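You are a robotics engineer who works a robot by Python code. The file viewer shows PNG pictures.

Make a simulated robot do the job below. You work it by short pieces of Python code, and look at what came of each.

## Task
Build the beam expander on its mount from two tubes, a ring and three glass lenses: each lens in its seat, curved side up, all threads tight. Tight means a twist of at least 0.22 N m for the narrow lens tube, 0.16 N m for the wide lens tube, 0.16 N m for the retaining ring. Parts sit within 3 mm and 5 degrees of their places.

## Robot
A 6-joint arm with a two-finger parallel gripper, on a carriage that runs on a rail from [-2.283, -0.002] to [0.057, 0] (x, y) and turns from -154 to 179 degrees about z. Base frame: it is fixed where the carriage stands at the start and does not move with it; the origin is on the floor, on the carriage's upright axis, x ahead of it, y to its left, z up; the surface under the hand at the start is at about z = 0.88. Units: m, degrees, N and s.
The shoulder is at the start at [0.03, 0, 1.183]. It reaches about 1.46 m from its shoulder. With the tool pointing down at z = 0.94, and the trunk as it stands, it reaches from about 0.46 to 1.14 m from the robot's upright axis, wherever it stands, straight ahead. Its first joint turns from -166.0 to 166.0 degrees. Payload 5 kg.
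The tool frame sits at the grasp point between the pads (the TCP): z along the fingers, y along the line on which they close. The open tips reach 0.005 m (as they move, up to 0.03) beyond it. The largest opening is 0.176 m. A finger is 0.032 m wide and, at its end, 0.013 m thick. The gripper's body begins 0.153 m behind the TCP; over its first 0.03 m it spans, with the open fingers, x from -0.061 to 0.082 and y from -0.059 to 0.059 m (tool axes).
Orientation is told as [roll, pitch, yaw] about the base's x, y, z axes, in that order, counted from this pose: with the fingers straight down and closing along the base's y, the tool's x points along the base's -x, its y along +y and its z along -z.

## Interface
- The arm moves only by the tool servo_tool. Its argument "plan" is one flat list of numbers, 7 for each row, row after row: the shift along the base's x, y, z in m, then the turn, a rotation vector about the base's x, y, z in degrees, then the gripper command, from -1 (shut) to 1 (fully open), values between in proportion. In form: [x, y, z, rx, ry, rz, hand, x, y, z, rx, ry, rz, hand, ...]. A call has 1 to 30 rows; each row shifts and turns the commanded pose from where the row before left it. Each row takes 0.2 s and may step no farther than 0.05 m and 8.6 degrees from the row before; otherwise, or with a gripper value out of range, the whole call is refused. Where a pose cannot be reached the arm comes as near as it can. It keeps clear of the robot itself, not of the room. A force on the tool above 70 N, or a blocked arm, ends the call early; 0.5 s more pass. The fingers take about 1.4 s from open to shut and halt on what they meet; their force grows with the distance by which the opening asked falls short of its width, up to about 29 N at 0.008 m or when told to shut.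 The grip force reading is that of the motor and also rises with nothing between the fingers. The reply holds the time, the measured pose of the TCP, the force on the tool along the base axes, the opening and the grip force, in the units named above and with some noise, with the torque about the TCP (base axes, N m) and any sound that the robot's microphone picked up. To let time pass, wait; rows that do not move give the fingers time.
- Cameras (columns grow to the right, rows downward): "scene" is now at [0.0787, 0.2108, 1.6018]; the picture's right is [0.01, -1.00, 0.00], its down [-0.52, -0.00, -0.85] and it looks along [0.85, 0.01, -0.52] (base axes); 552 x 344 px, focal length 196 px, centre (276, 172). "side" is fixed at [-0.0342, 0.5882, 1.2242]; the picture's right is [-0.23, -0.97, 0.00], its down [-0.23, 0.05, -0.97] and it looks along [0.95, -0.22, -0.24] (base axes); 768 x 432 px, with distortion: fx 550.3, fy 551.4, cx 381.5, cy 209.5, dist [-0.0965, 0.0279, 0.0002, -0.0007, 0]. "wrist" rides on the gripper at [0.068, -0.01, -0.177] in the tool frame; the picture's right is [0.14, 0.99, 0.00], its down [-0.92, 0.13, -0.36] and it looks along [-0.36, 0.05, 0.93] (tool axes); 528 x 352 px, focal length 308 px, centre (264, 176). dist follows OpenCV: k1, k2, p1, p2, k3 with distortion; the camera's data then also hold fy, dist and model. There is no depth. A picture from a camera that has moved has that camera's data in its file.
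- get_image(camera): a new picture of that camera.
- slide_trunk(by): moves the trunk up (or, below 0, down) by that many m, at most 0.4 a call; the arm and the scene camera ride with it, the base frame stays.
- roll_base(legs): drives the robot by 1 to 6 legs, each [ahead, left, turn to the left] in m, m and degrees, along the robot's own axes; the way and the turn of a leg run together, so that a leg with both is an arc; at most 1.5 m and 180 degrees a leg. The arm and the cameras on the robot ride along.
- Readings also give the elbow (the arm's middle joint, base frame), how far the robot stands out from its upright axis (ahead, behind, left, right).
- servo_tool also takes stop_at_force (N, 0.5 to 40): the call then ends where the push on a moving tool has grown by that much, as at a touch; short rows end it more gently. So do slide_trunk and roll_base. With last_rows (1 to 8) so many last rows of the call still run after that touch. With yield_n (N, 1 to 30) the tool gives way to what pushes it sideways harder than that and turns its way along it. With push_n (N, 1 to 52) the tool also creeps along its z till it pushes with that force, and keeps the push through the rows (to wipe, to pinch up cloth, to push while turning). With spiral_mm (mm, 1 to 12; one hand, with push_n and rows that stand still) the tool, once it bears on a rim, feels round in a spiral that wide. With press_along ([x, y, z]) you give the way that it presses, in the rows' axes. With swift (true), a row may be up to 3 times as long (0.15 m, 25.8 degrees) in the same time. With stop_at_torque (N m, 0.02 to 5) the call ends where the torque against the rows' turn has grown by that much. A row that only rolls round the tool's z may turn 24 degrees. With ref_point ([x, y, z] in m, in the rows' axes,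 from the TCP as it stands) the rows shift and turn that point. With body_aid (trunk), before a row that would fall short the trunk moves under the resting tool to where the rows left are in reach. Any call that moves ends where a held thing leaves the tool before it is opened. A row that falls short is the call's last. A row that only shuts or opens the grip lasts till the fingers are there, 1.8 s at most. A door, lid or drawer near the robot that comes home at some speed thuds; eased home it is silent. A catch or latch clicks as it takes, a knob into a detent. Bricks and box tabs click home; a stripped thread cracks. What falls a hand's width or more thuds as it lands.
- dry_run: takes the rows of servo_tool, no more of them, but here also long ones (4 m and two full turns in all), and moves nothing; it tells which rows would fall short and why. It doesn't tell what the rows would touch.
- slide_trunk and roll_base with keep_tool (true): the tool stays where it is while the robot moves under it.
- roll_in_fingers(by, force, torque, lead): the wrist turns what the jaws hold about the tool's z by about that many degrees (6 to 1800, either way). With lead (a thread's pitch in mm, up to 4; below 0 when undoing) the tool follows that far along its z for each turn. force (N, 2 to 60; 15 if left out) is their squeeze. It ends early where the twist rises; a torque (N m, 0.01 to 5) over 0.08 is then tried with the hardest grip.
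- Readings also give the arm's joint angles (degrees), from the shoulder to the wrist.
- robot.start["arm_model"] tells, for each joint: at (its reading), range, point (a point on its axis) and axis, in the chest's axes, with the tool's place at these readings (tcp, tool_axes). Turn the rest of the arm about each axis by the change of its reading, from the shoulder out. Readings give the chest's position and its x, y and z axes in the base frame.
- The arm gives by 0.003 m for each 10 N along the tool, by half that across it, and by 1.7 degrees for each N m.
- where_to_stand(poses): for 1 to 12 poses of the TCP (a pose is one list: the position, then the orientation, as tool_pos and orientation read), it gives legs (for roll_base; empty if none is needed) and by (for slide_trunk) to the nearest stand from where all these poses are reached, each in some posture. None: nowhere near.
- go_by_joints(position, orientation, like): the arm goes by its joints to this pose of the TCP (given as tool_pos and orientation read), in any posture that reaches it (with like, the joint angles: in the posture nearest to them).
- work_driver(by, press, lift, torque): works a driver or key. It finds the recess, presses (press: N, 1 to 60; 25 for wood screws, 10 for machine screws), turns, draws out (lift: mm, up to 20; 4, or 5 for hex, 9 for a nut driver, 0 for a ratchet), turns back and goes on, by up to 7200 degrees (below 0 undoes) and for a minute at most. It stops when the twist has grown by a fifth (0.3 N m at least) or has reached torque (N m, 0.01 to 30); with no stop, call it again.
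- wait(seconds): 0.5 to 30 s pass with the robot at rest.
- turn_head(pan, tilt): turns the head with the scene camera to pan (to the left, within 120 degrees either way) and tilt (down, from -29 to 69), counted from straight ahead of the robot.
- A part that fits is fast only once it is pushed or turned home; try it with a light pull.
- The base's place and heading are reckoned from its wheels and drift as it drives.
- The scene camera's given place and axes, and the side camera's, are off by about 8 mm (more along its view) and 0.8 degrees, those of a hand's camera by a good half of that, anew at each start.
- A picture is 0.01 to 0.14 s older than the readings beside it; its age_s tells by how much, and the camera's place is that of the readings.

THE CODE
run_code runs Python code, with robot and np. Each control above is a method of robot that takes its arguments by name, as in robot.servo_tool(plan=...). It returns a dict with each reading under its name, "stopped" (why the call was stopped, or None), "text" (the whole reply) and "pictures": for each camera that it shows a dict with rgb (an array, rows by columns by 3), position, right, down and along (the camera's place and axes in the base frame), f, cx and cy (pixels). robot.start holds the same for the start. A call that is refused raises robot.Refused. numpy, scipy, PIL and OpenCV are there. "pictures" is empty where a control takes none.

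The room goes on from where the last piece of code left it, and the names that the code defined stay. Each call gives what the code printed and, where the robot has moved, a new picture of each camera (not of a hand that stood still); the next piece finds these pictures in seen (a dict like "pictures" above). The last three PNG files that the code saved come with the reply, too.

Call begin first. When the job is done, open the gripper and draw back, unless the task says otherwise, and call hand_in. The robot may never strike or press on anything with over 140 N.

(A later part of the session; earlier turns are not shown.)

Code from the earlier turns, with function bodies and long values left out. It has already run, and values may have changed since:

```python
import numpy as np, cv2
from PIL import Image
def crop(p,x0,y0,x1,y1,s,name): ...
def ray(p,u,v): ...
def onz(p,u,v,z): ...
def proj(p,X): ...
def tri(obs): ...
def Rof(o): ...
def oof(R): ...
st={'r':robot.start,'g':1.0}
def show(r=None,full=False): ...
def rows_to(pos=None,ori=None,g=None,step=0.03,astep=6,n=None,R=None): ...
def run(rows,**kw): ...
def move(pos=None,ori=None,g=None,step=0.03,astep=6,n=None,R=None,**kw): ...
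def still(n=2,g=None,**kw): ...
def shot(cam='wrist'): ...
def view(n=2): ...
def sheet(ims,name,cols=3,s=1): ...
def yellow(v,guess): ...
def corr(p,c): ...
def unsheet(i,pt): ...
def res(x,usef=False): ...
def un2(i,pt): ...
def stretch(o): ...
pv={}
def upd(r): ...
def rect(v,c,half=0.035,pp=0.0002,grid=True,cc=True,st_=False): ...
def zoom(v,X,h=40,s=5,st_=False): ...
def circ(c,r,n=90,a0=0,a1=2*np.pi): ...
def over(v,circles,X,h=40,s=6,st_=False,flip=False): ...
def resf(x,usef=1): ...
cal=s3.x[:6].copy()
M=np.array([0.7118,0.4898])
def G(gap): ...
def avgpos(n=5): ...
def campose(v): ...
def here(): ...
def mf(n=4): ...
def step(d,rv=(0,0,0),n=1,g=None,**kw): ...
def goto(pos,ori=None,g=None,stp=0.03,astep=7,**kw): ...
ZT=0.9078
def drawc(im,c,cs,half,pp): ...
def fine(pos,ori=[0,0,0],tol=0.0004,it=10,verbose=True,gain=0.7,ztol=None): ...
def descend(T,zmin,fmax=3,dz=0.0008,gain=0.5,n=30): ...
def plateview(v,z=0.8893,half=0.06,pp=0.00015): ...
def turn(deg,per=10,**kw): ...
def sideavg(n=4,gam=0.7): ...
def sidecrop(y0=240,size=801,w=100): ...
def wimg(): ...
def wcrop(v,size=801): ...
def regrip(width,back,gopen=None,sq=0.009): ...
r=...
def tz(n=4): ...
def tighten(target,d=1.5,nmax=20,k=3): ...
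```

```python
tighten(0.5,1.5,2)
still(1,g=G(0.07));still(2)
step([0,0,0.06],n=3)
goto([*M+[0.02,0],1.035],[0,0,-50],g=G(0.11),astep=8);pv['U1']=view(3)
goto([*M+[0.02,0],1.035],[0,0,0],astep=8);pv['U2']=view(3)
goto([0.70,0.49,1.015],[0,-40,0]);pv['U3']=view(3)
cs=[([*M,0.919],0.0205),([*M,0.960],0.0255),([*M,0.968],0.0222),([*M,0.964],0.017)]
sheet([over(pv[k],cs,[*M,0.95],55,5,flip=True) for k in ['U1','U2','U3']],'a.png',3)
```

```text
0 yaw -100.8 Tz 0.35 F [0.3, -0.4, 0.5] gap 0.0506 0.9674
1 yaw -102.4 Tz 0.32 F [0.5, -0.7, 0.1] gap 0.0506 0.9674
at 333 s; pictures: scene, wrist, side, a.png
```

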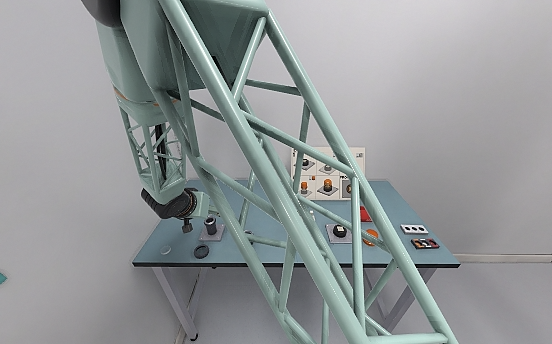

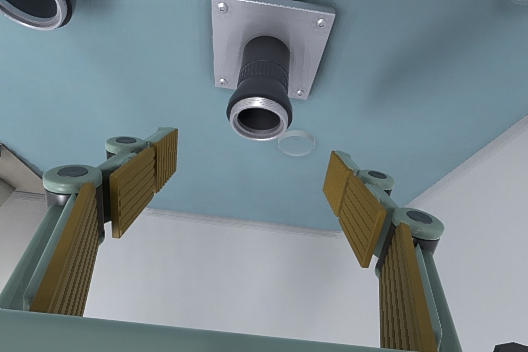

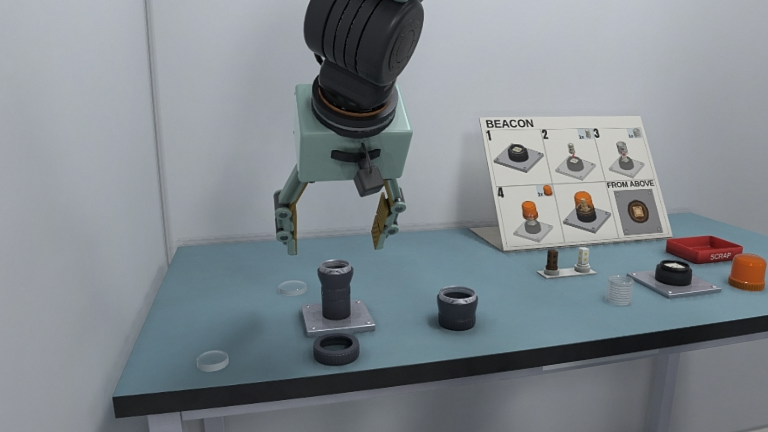

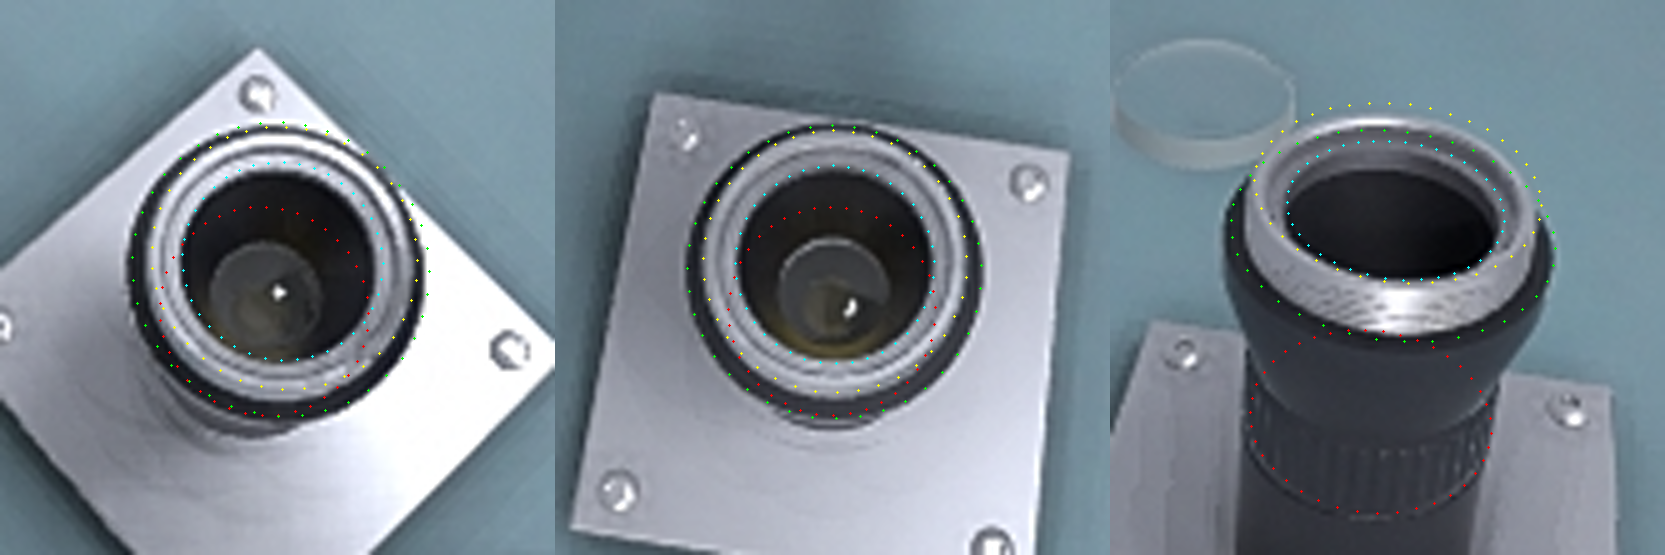

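```python
goto([0.68,0.52,1.05],[0,-40,0]);goto([0.63,0.64,1.04],[0,0,0],g=G(0.055),astep=5)
goto([0.617,0.661,0.945],[0,0,0],stp=0.02);v=view(3);p,o=campose(v);print(p,o);pv['A1']=v
A=np.array([0.617,0.661])
a=rect(v,[*A,0.888],half=0.035,pp=0.0001,st_=1);drawc(a,A,[(A,0.0192,(0,255,0))],0.035,0.0001)
b=rect(pv['A0'],[*A,0.888],half=0.035,pp=0.0001,st_=1);drawc(b,A,[(A,0.0192,(0,255,0))],0.035,0.0001)
sheet([a,b],'a.png',2)
```

```text
[0.6199 0.6605 0.9441] [ 0.2339 -0.0183 -0.0604]
at 338 s; pictures: scene, wrist, side, a.png
```

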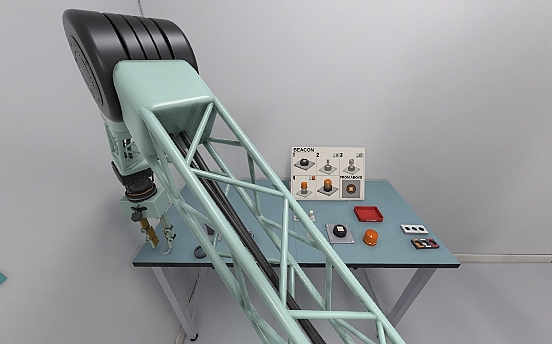

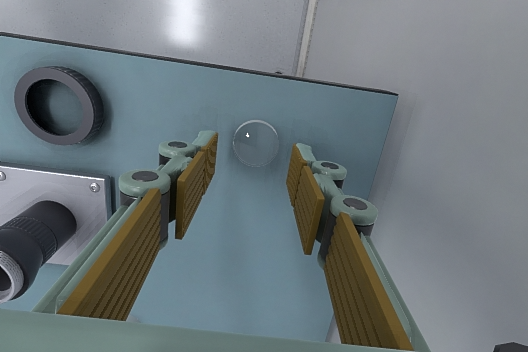

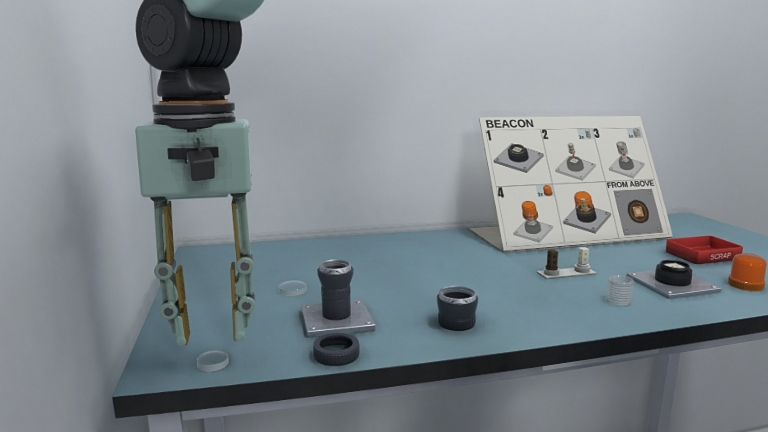

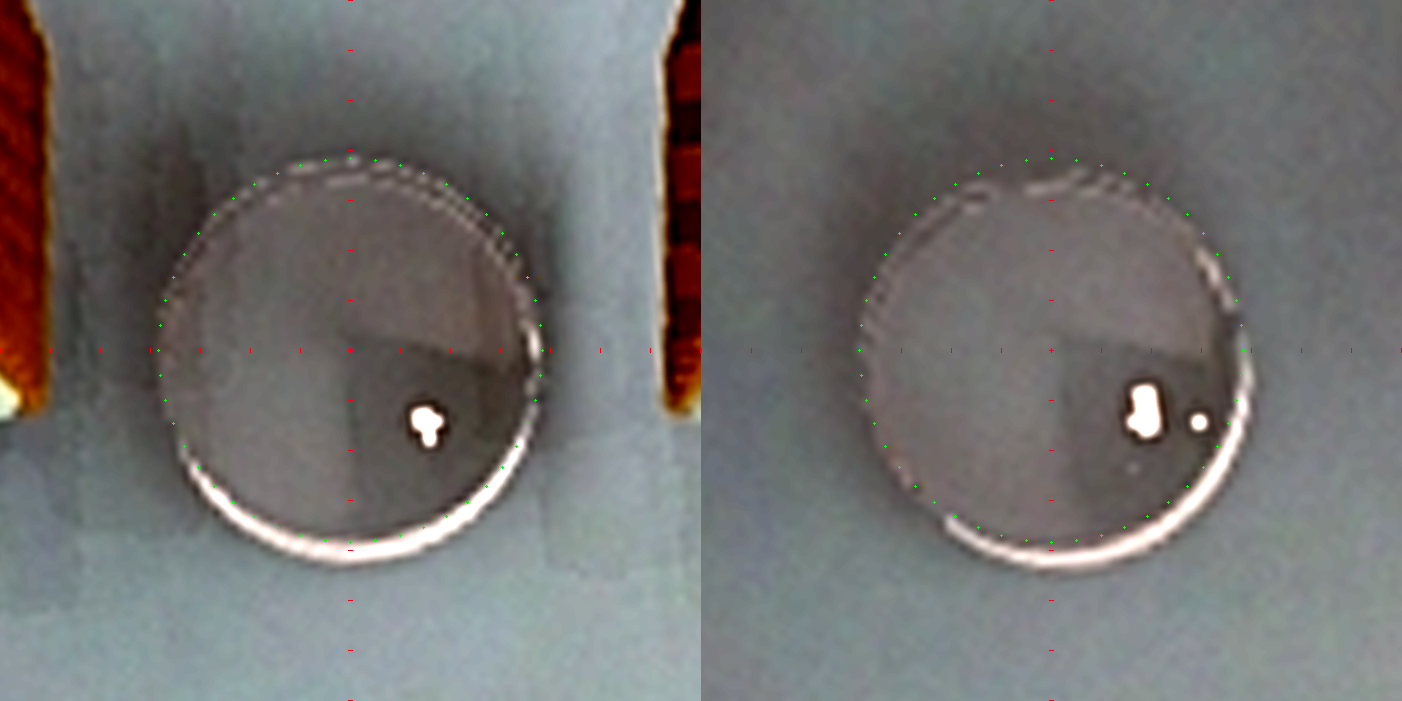

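```python
A=np.array([0.6168,0.6615])
goto([*A,0.925],[0,0,0],g=G(0.05),stp=0.01);still(2)
goto([*A,ZT+0.0047],[0,0,0],stp=0.003,stop_at_force=4);v=view(3);p,o=campose(v);print(p,o);show()
a=rect(v,[*p[:2],0.888],half=0.035,pp=0.0001);drawc(a,p[:2],[(p[:2]+[0,-0.0007],0.0192,(0,255,0))],0.035,0.0001)
sv=sideavg()
sheet([a,cv2.resize(sv[320:390,178:248],(701,701),interpolation=cv2.INTER_CUBIC)],'a.png',2)
```

```text
[0.6157 0.6615 0.9118] [ 0.1357 -0.0701  0.0077]
t 341.7 pos [0.6147, 0.6627, 0.9126] ori [0.3, 0.0, 0.0] F [0.2, 0.4, -0.2] T [0.01, -0.03, 0.04] gap 0.0499 gf 0.0 stop None
at 342 s; pictures: scene, wrist, side, a.png
```

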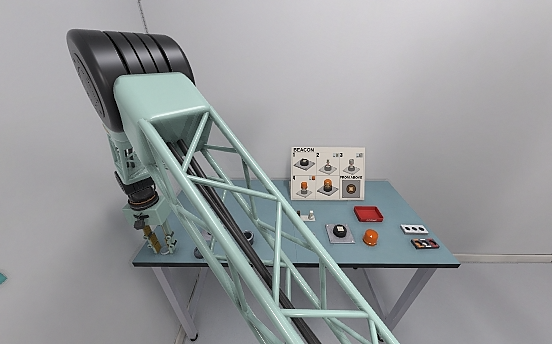

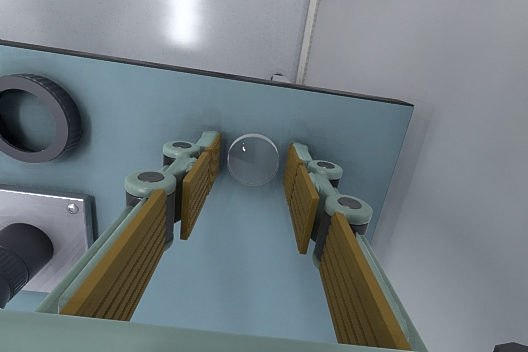

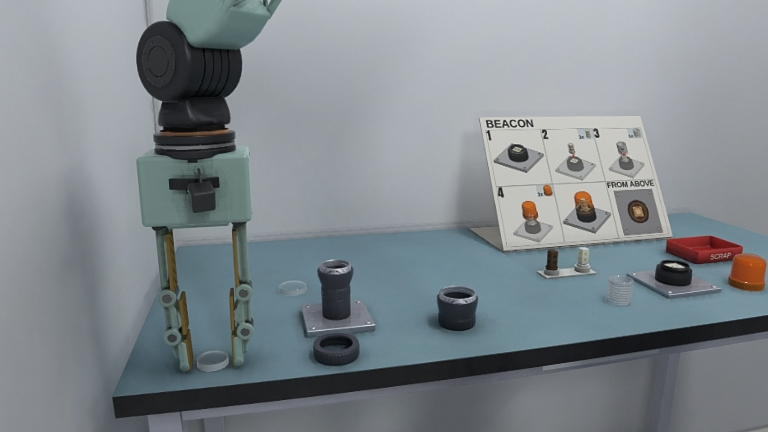

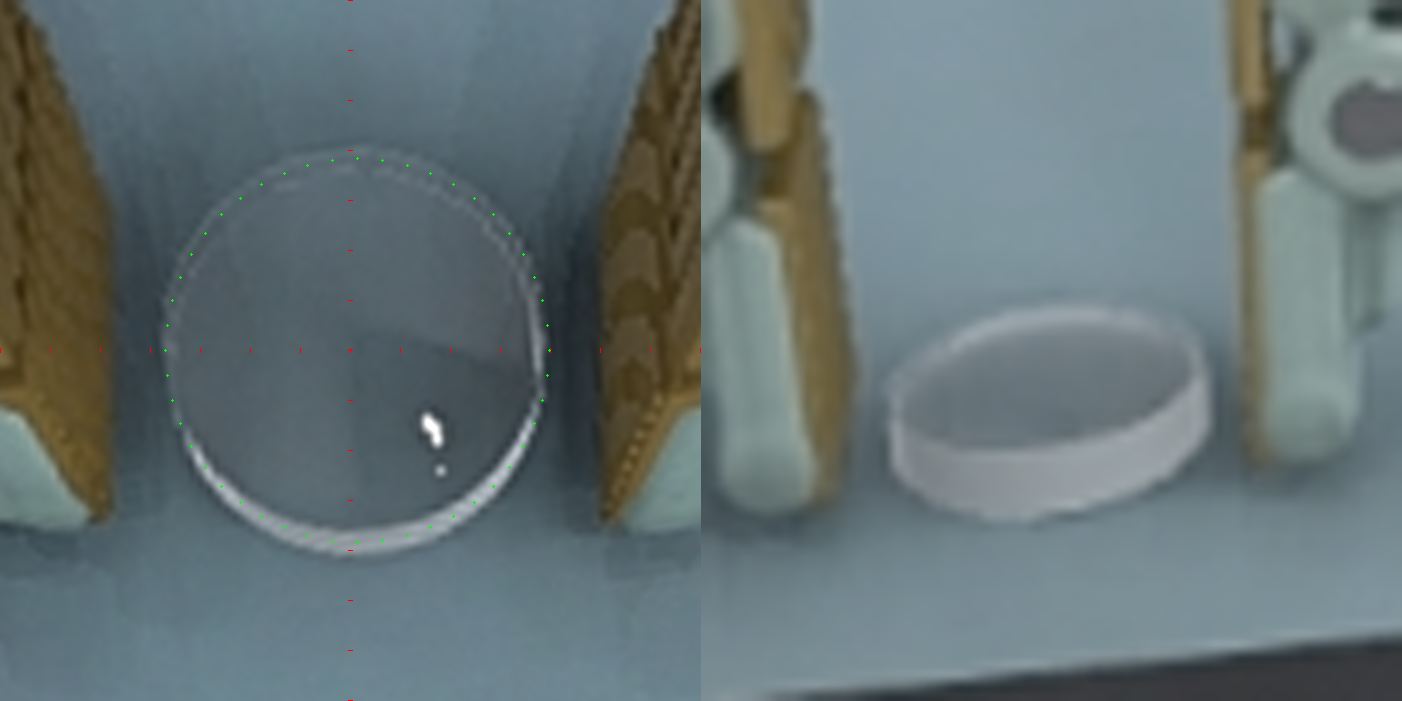

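```python
still(1,g=G(0.0335));still(3);show();v0=view();p0,o0=campose(v0);print(p0,o0)
step([0,0,0.02],n=4);step([0,0,0.05],n=3);v=view();p,o=campose(v);show()
HA=p0[2]-0.879
a=rect(v0,[*p0[:2],0.888],half=0.035,pp=0.0001);drawc(a,p0[:2],[(p0[:2]+[0,-0.0007],0.0192,(0,255,0))],0.035,0.0001)
b=rect(v,[*p[:2],0.888+p[2]-p0[2]],half=0.035,pp=0.0001);drawc(b,p[:2],[(p[:2]+[0,-0.0007],0.0192,(0,255,0))],0.035,0.0001)
sheet([a,b],'a.png',2)
if st['r']['finger_gap']>0.036:
    goto([0.60,0.58,1.10],[0,0,0],stp=0.025);goto([0.59,0.54,1.25],[0,0,0],stp=0.025);still(3);show()
    sv=robot.get_image(camera='side')['pictures']['side'];sv=dict(sv);sv['rgb']=sideavg(4,1.0)
    Image.fromarray(zoom(sv,here()[0]+[0,0,-0.025],h=40,s=10)).save('b.png')
```

```text
t 343.3 pos [0.6148, 0.6629, 0.9125] ori [-0.2, 0.1, 0.0] F [0.4, -0.1, 0.9] T [-0.03, 0.0, 0.0] gap 0.038 gf 10.5 stop None
[0.6162 0.6609 0.9119] [-0.2445 -0.0282 -0.0184]
t 346.5 pos [0.6145, 0.6608, 0.9801] ori [0.0, 0.3, -0.1] F [-0.2, 0.3, -0.2] T [0.02, 0.0, -0.01] gap 0.038 gf 10.4 stop None
t 350.7 pos [0.5877, 0.5411, 1.25] ori [-0.4, 0.1, 0.0] F [0.6, -0.3, -0.6] T [0.02, 0.0, -0.01] gap 0.038 gf 11.2 stop None
at 351 s; pictures: scene, wrist, side, a.png, b.png
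```

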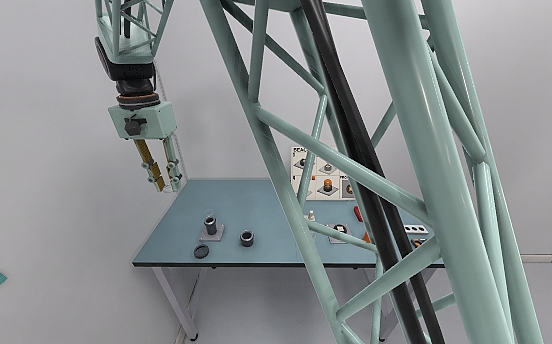

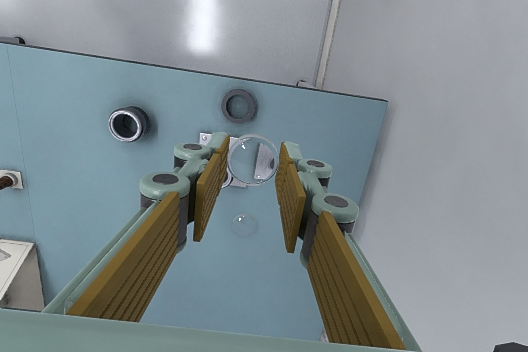

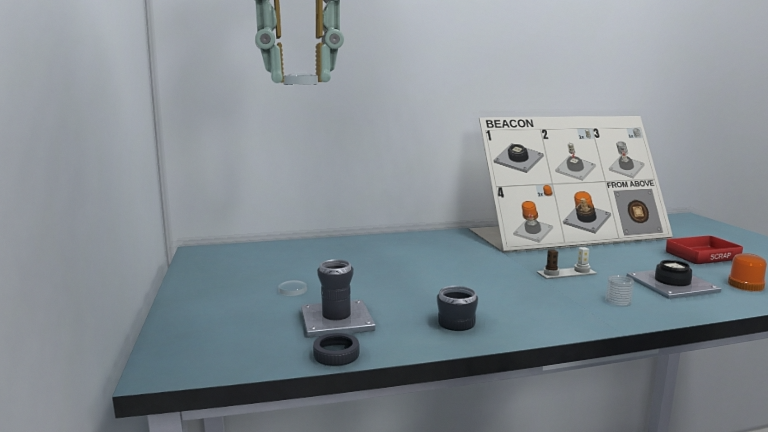

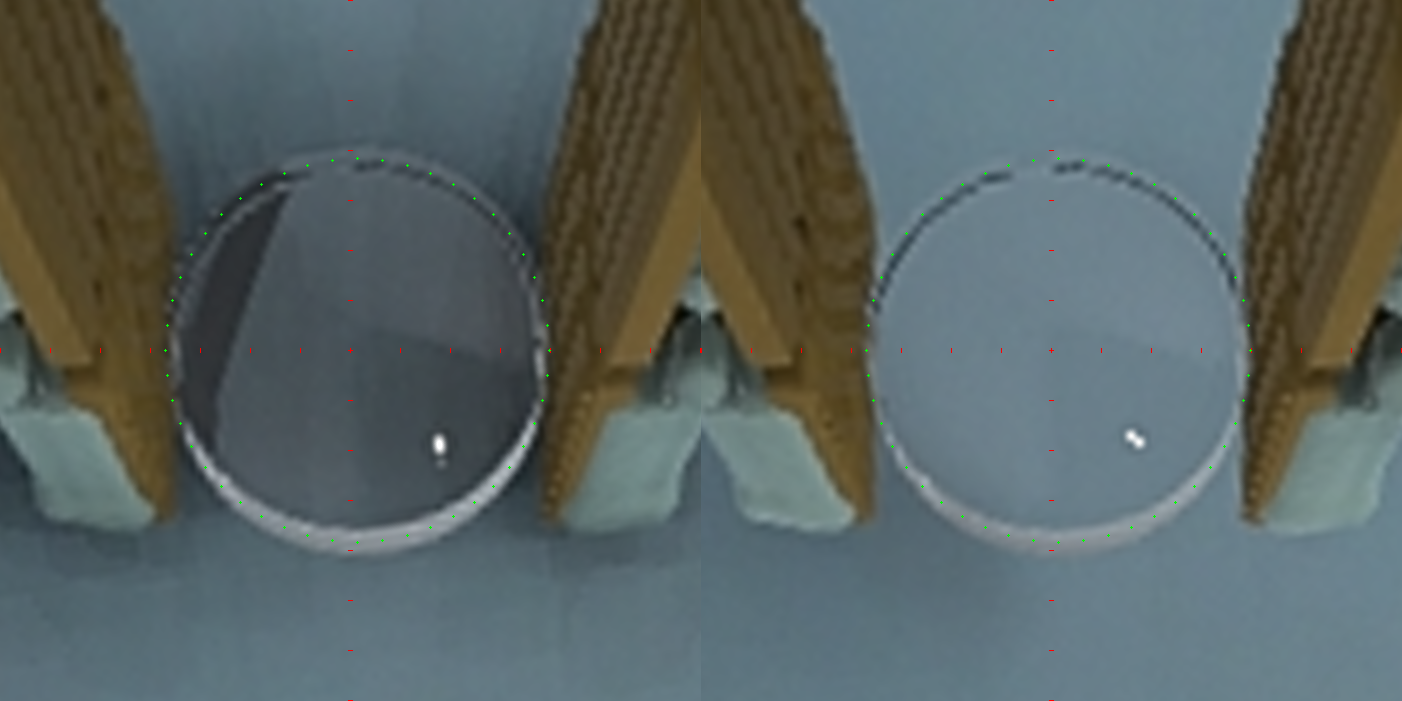

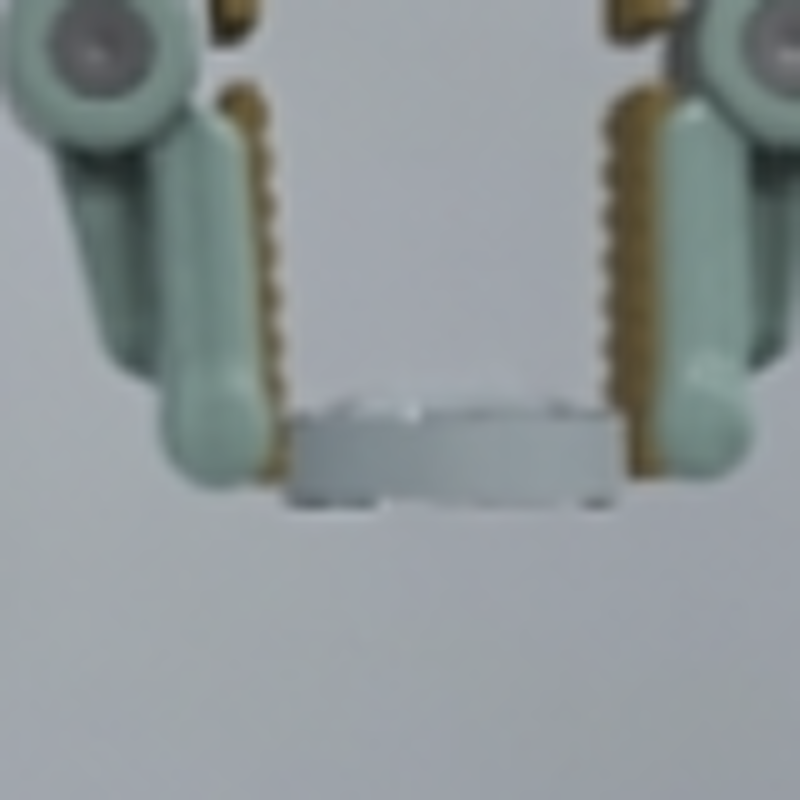

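```python
off=np.array([0.0011,-0.0007]);T=M-off
goto([*T,1.06],[0,0,0],stp=0.025);still(1)
goto([*T,1.015],[0,0,0],stp=0.01);still(2)
goto([*T,1.0035],[0,0,0],stp=0.003);v=view(3);p,o=campose(v);print(p,o,T,st['r']['tool_pos'])
def alignview(v,zs,rs,hl,rl,off):
    p,o=campose(v)
    a=rect(v,[*M,zs],half=0.04,pp=0.0001);drawc(a,M,[(M,r_,(0,255,0)) for r_ in rs],0.04,0.0001)
    q=corr(v,cal)
    lb=[onz(q,*u,zs) for u in proj(q,circ([*(p[:2]+off),p[2]-hl],rl,48))]
    for X in lb: cv2.circle(a,(int(round(400-(X[1]-M[1])/0.0001)),int(round(400-(X[0]-M[0])/0.0001))),1,(255,0,255),-1)
    return a
sheet([alignview(v,0.959,[0.0255,0.0225],HA,0.019,off),plateview(v)],'a.png',2)
```

```text
[0.7107 0.4911 1.0041] [0.202  0.0081 0.0536] [0.7107 0.4905] [0.7106, 0.4918, 1.0037]
at 357 s; pictures: scene, wrist, side, a.png
```

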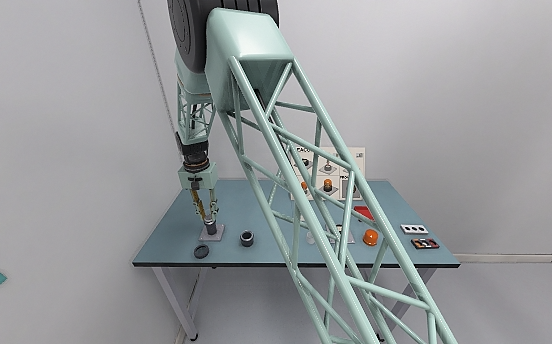

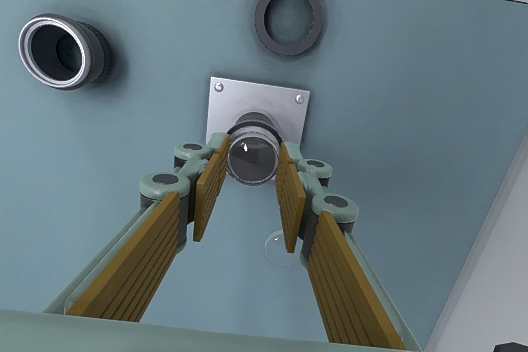

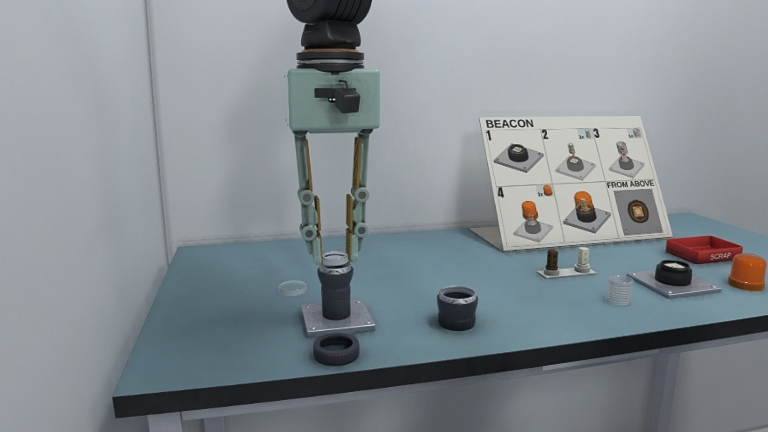

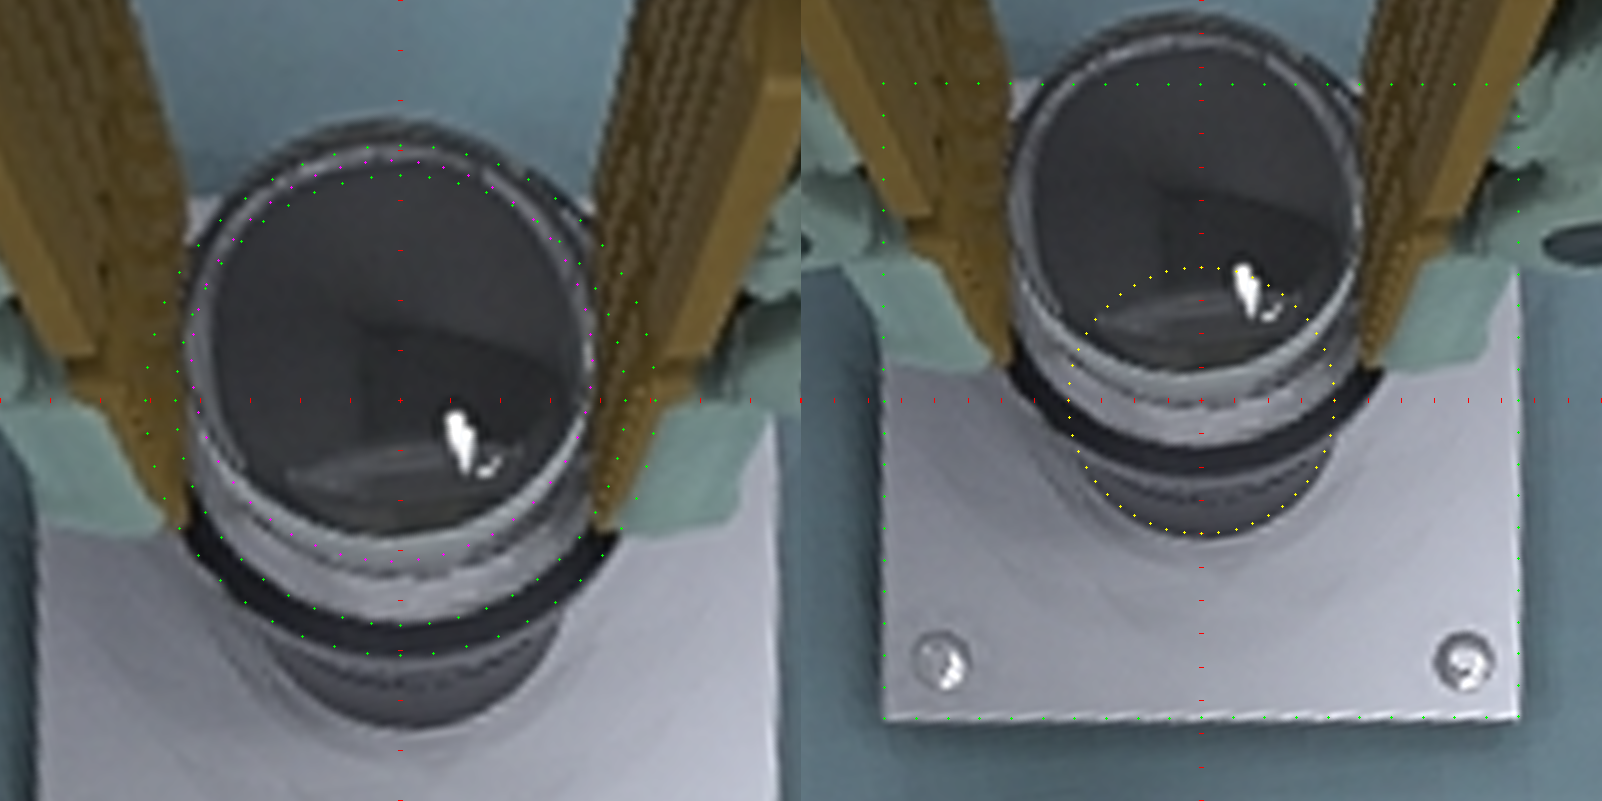

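```python
step([0,-0.0007,-0.001]);print(here())
r=step([0,0,-0.010],n=14,stop_at_force=3);f=mf(4);p,o=here();print(p,o,f,p[2]-HA);show()
v=view()
sheet([alignview(v,0.959,[0.0255,0.0225],HA,0.019,off),sidecrop(230,801,70)],'a.png',2)
```

```text
(array([0.7107, 0.4914, 1.0022]), array([0.2188, 0.1418, 0.1022]))
STOP stopped in row 11: the force on the tool changed by as much as was asked; the commanded pose now lies on the row's line, as far along as the tool got
[0.7113 0.4909 0.9961] [-0.2498  0.0838  0.0154] [-0.22 -0.25  0.28] 0.9631659696885286
t 361.2 pos [0.7109, 0.4905, 0.9958] ori [-0.4, 0.0, 0.0] F [-1.0, 0.7, 0.2] T [0.0, -0.02, -0.02] gap 0.038 gf 10.7 stop None
at 362 s; pictures: scene, wrist, side, a.png
```

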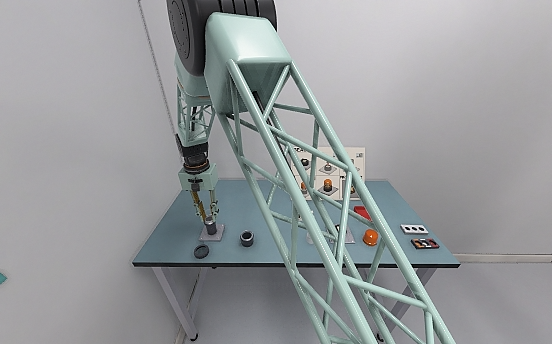

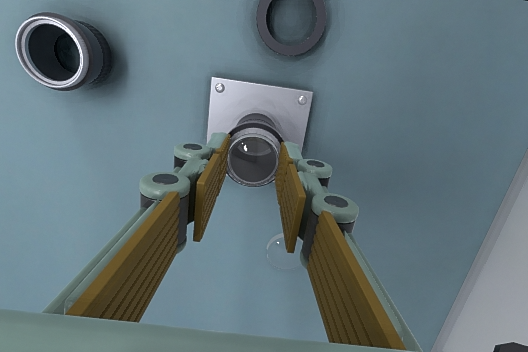

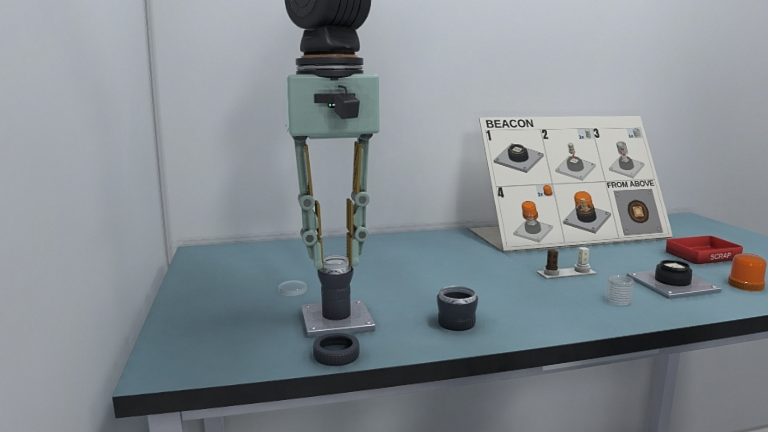

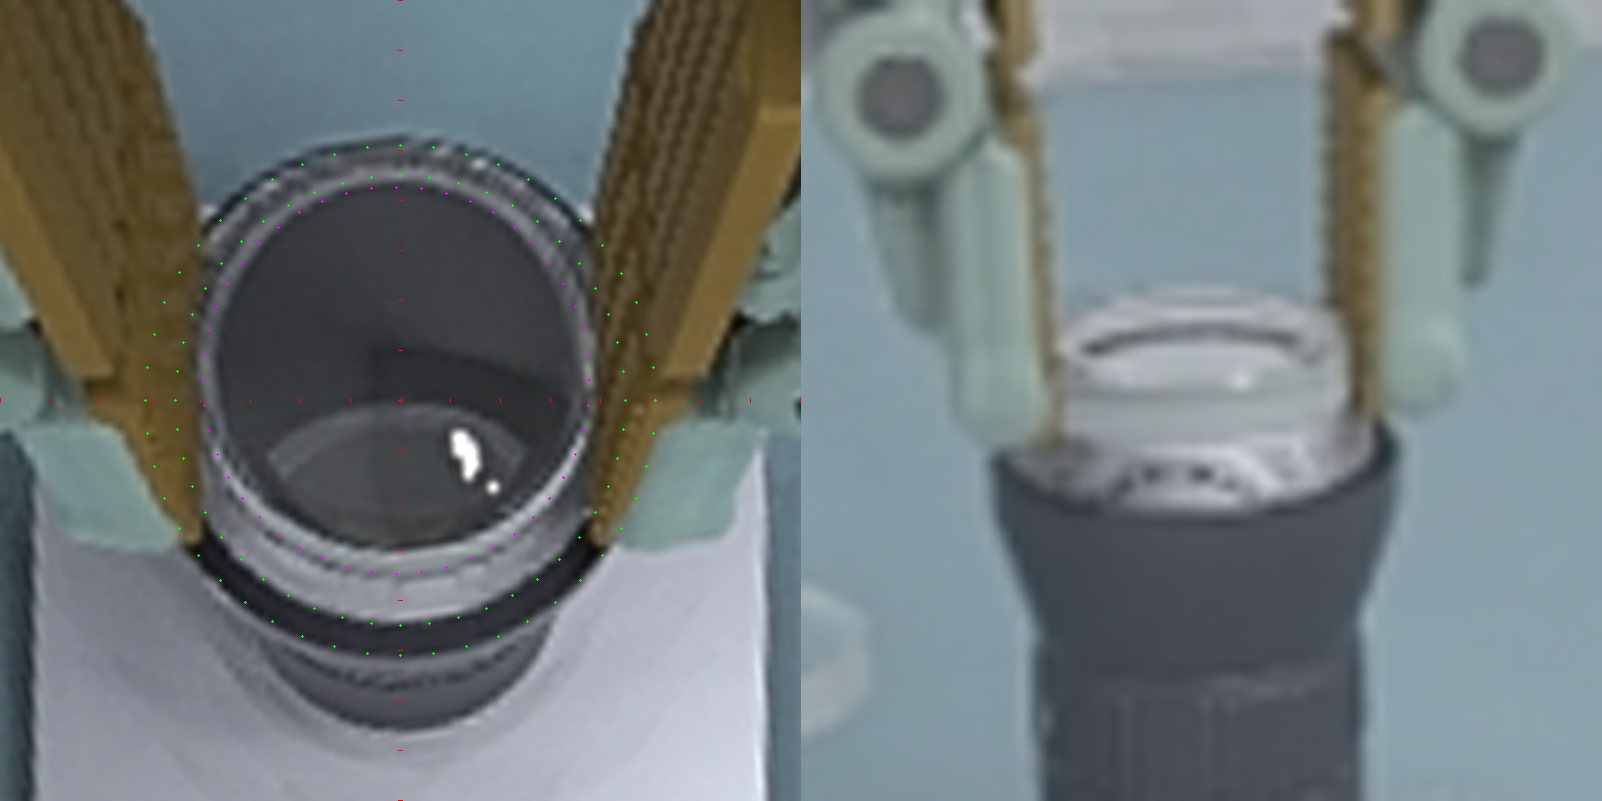

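```python
for i in range(4):
    step([0,0,-0.0006]);f=mf(3);print(here()[0],f,st['r']['ft_torque'])
    if f[2]>2.5:break
still(1,g=G(0.05));still(3);show()
step([0,0,0.035],n=3);still(1,g=G(0.1));v=view(3);pv['A7']=v
goto([0.70,0.49,1.012],[0,-48,0],g=G(0.12));v2=view(3);pv['A8']=v2
sheet([rect(v,[*M,0.966],half=0.03,pp=0.0001),cv2.resize(zoom(v2,[*M,0.962],h=50,s=6)[::-1,::-1],(601,601)),sidecrop(235,601,60)],'a.png',3)
```

```text
[0.7113 0.4909 0.9961] [-0.14 -0.29  0.17] [0.0, 0.01, -0.01]
[0.7107 0.4905 0.9958] [ 2.41 -0.11  1.97] [0.07, -0.1, -0.03]
[0.7108 0.4905 0.9958] [1.05 0.12 2.9 ] [0.04, -0.03, -0.04]
t 366.2 pos [0.7107, 0.49, 0.9953] ori [-0.2, -0.1, 0.0] F [-0.3, -0.2, -0.2] T [0.0, 0.02, -0.04] gap 0.0501 gf 0.0 stop None
at 372 s; pictures: scene, wrist, side, a.png
```

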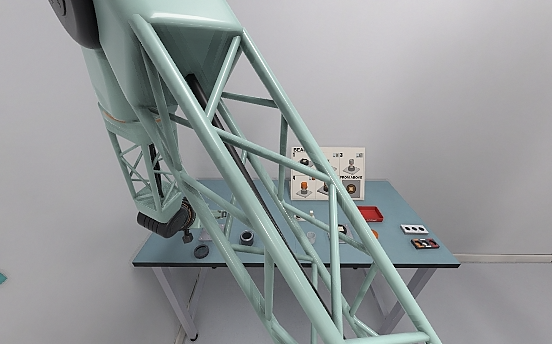

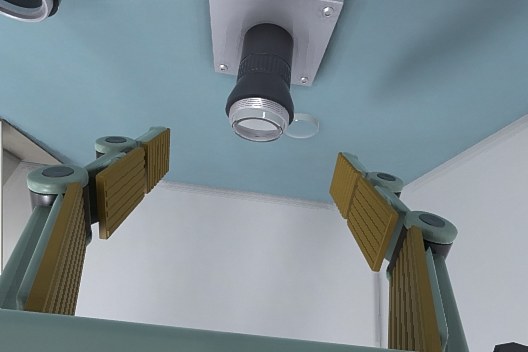

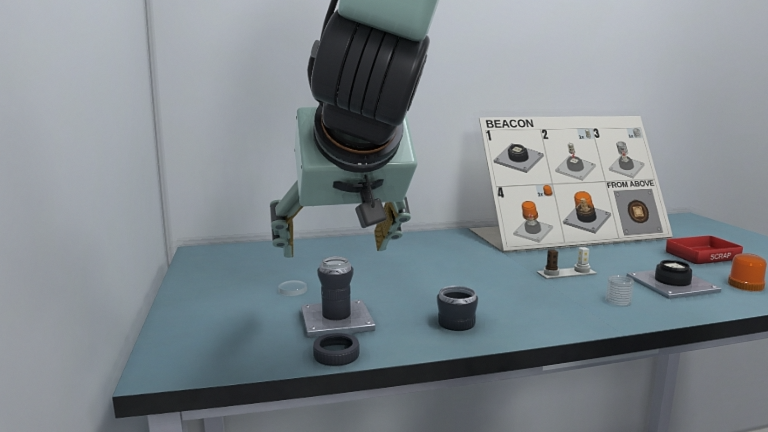

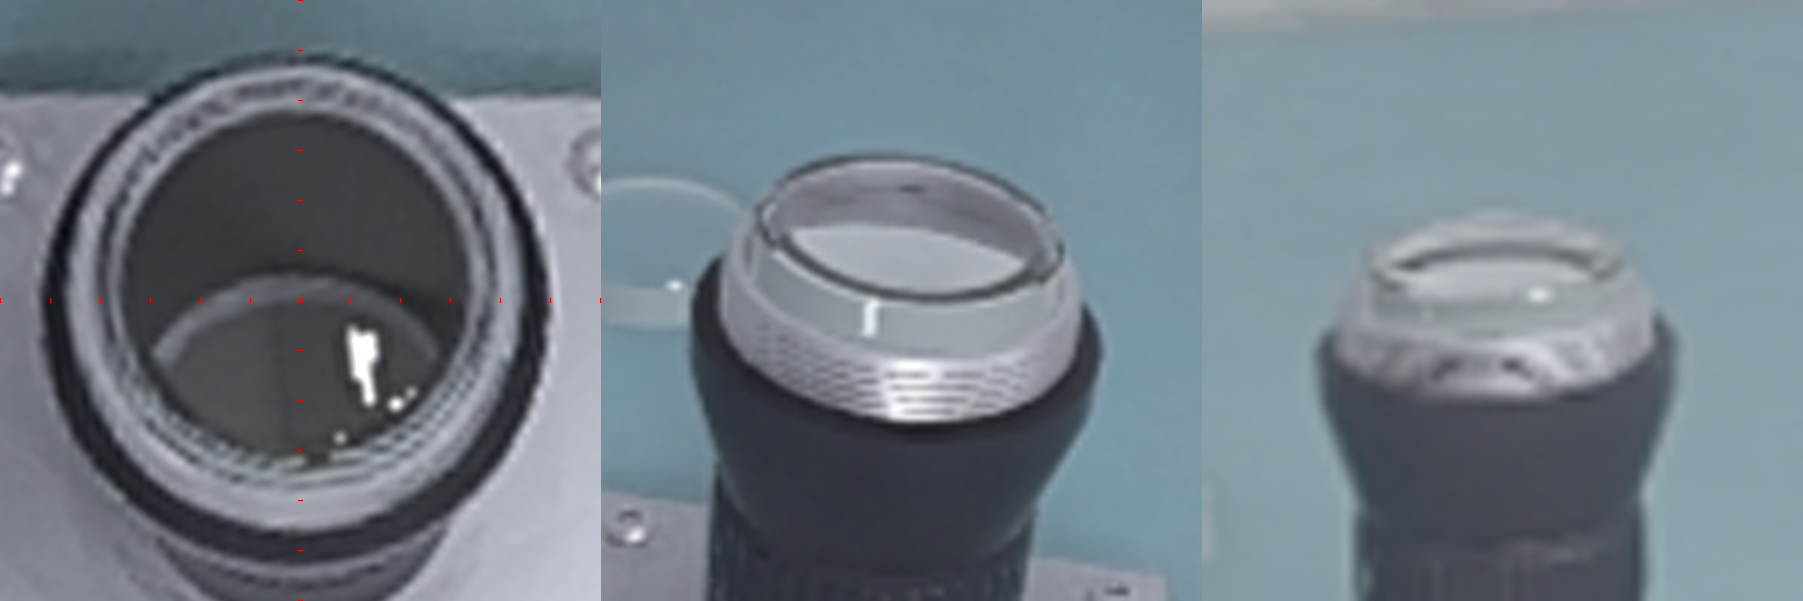

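```python
goto([0.69,0.46,1.06],[0,-48,0]);goto([0.68,0.38,1.06],[0,0,0],g=G(0.08),astep=5);print(st['r']['joint angles'])
goto([0.67,0.32,0.98],[0,0,0],stp=0.02);pv['W3']=view(3)
Wc=np.array([0.660,0.320])
cs=[([*Wc,0.879],0.0265),([*Wc,0.894],0.0265),([*Wc,0.917],0.029),([*Wc,0.925],0.0262)]
sheet([over(pv[k],cs,[*Wc,0.905],55,5,flip=True) for k in ['W3','W2','W0','S6','S7','A7']],'a.png',3)
```

```text
[-30.5, 33.1, 0.0, 102.9, -0.5, 43.9, 30.8]
at 377 s; pictures: scene, wrist, side, a.png
```

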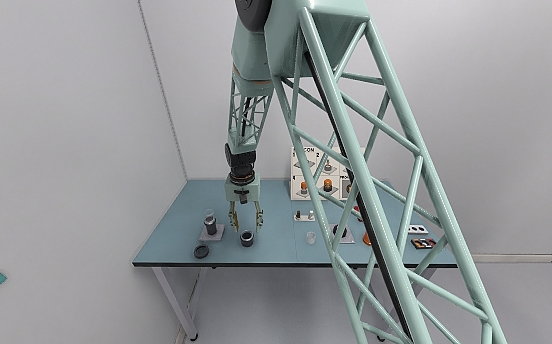

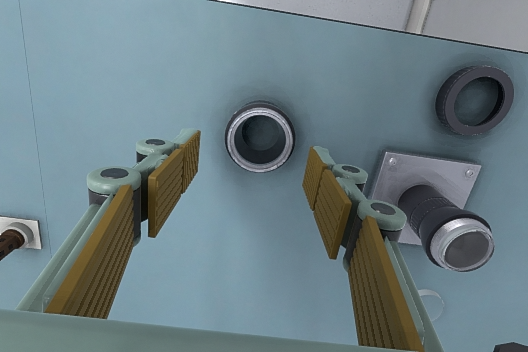

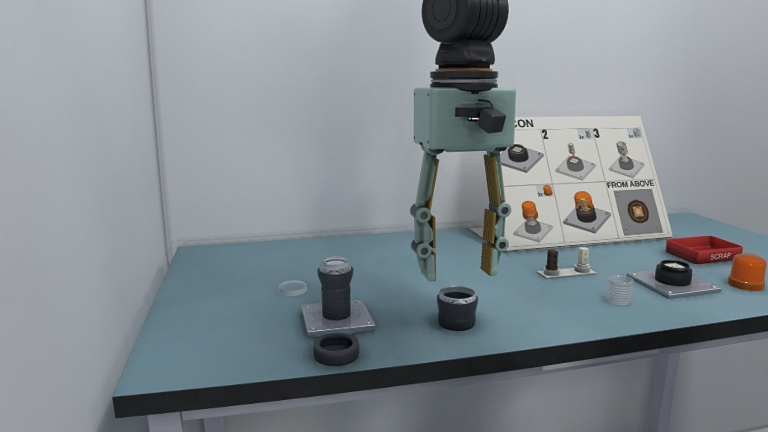

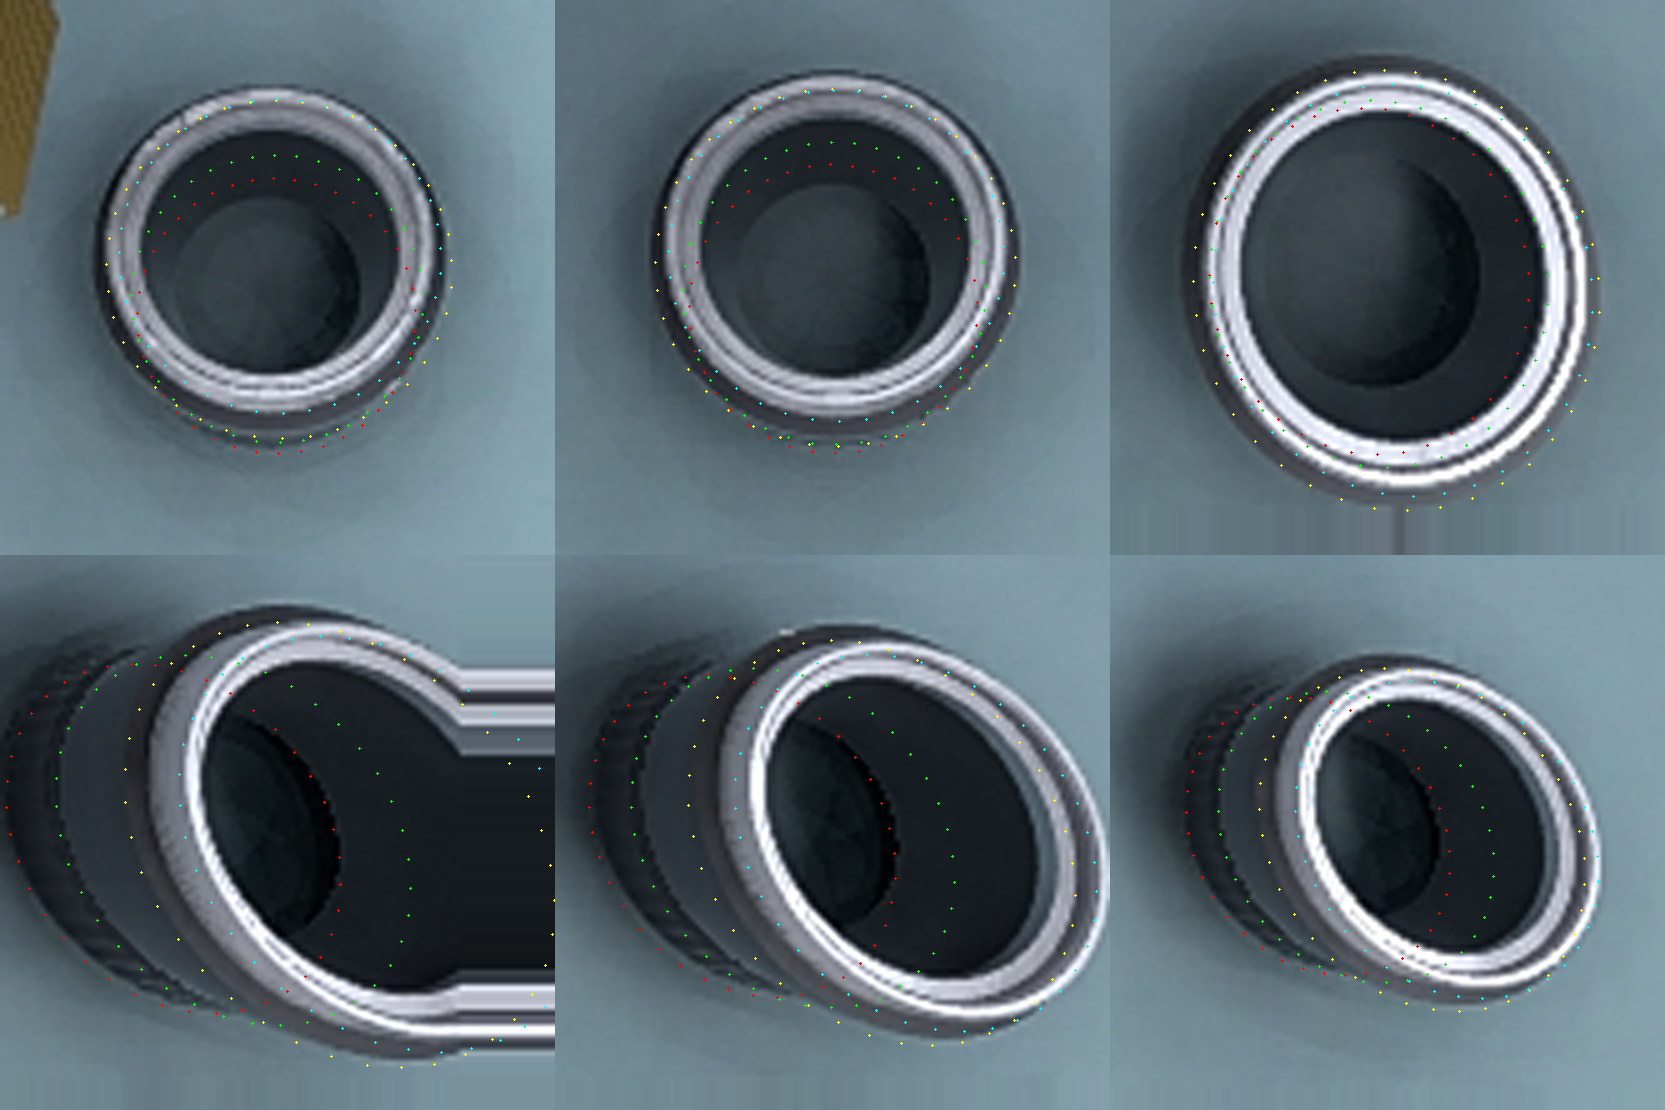

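```python
Wc=np.array([0.6615,0.3215])
goto([*Wc,0.965],[0,0,0],stp=0.01);still(1)
goto([*Wc,0.934],[0,0,0],stp=0.008,stop_at_force=5);v=view(3);p,o=campose(v);print(p,o);show()
def gripview(v,z,r_):
    p,o=campose(v)
    a=rect(v,[*p[:2],z],half=0.045,pp=0.0001);drawc(a,p[:2],[(p[:2]+[0,-0.0007],r_,(0,255,0))],0.045,0.0001);return a
Image.fromarray(gripview(v,0.927,0.0262)).save('a.png')
```

```text
[0.6608 0.3224 0.934 ] [ 0.419  -0.3489 -0.3289]
t 380.8 pos [0.6604, 0.3221, 0.9352] ori [0.3, -0.5, -0.4] F [0.0, 0.5, -0.4] T [0.0, 0.01, 0.02] gap 0.0789 gf 0.0 stop None
at 381 s; pictures: scene, wrist, side, a.png
```

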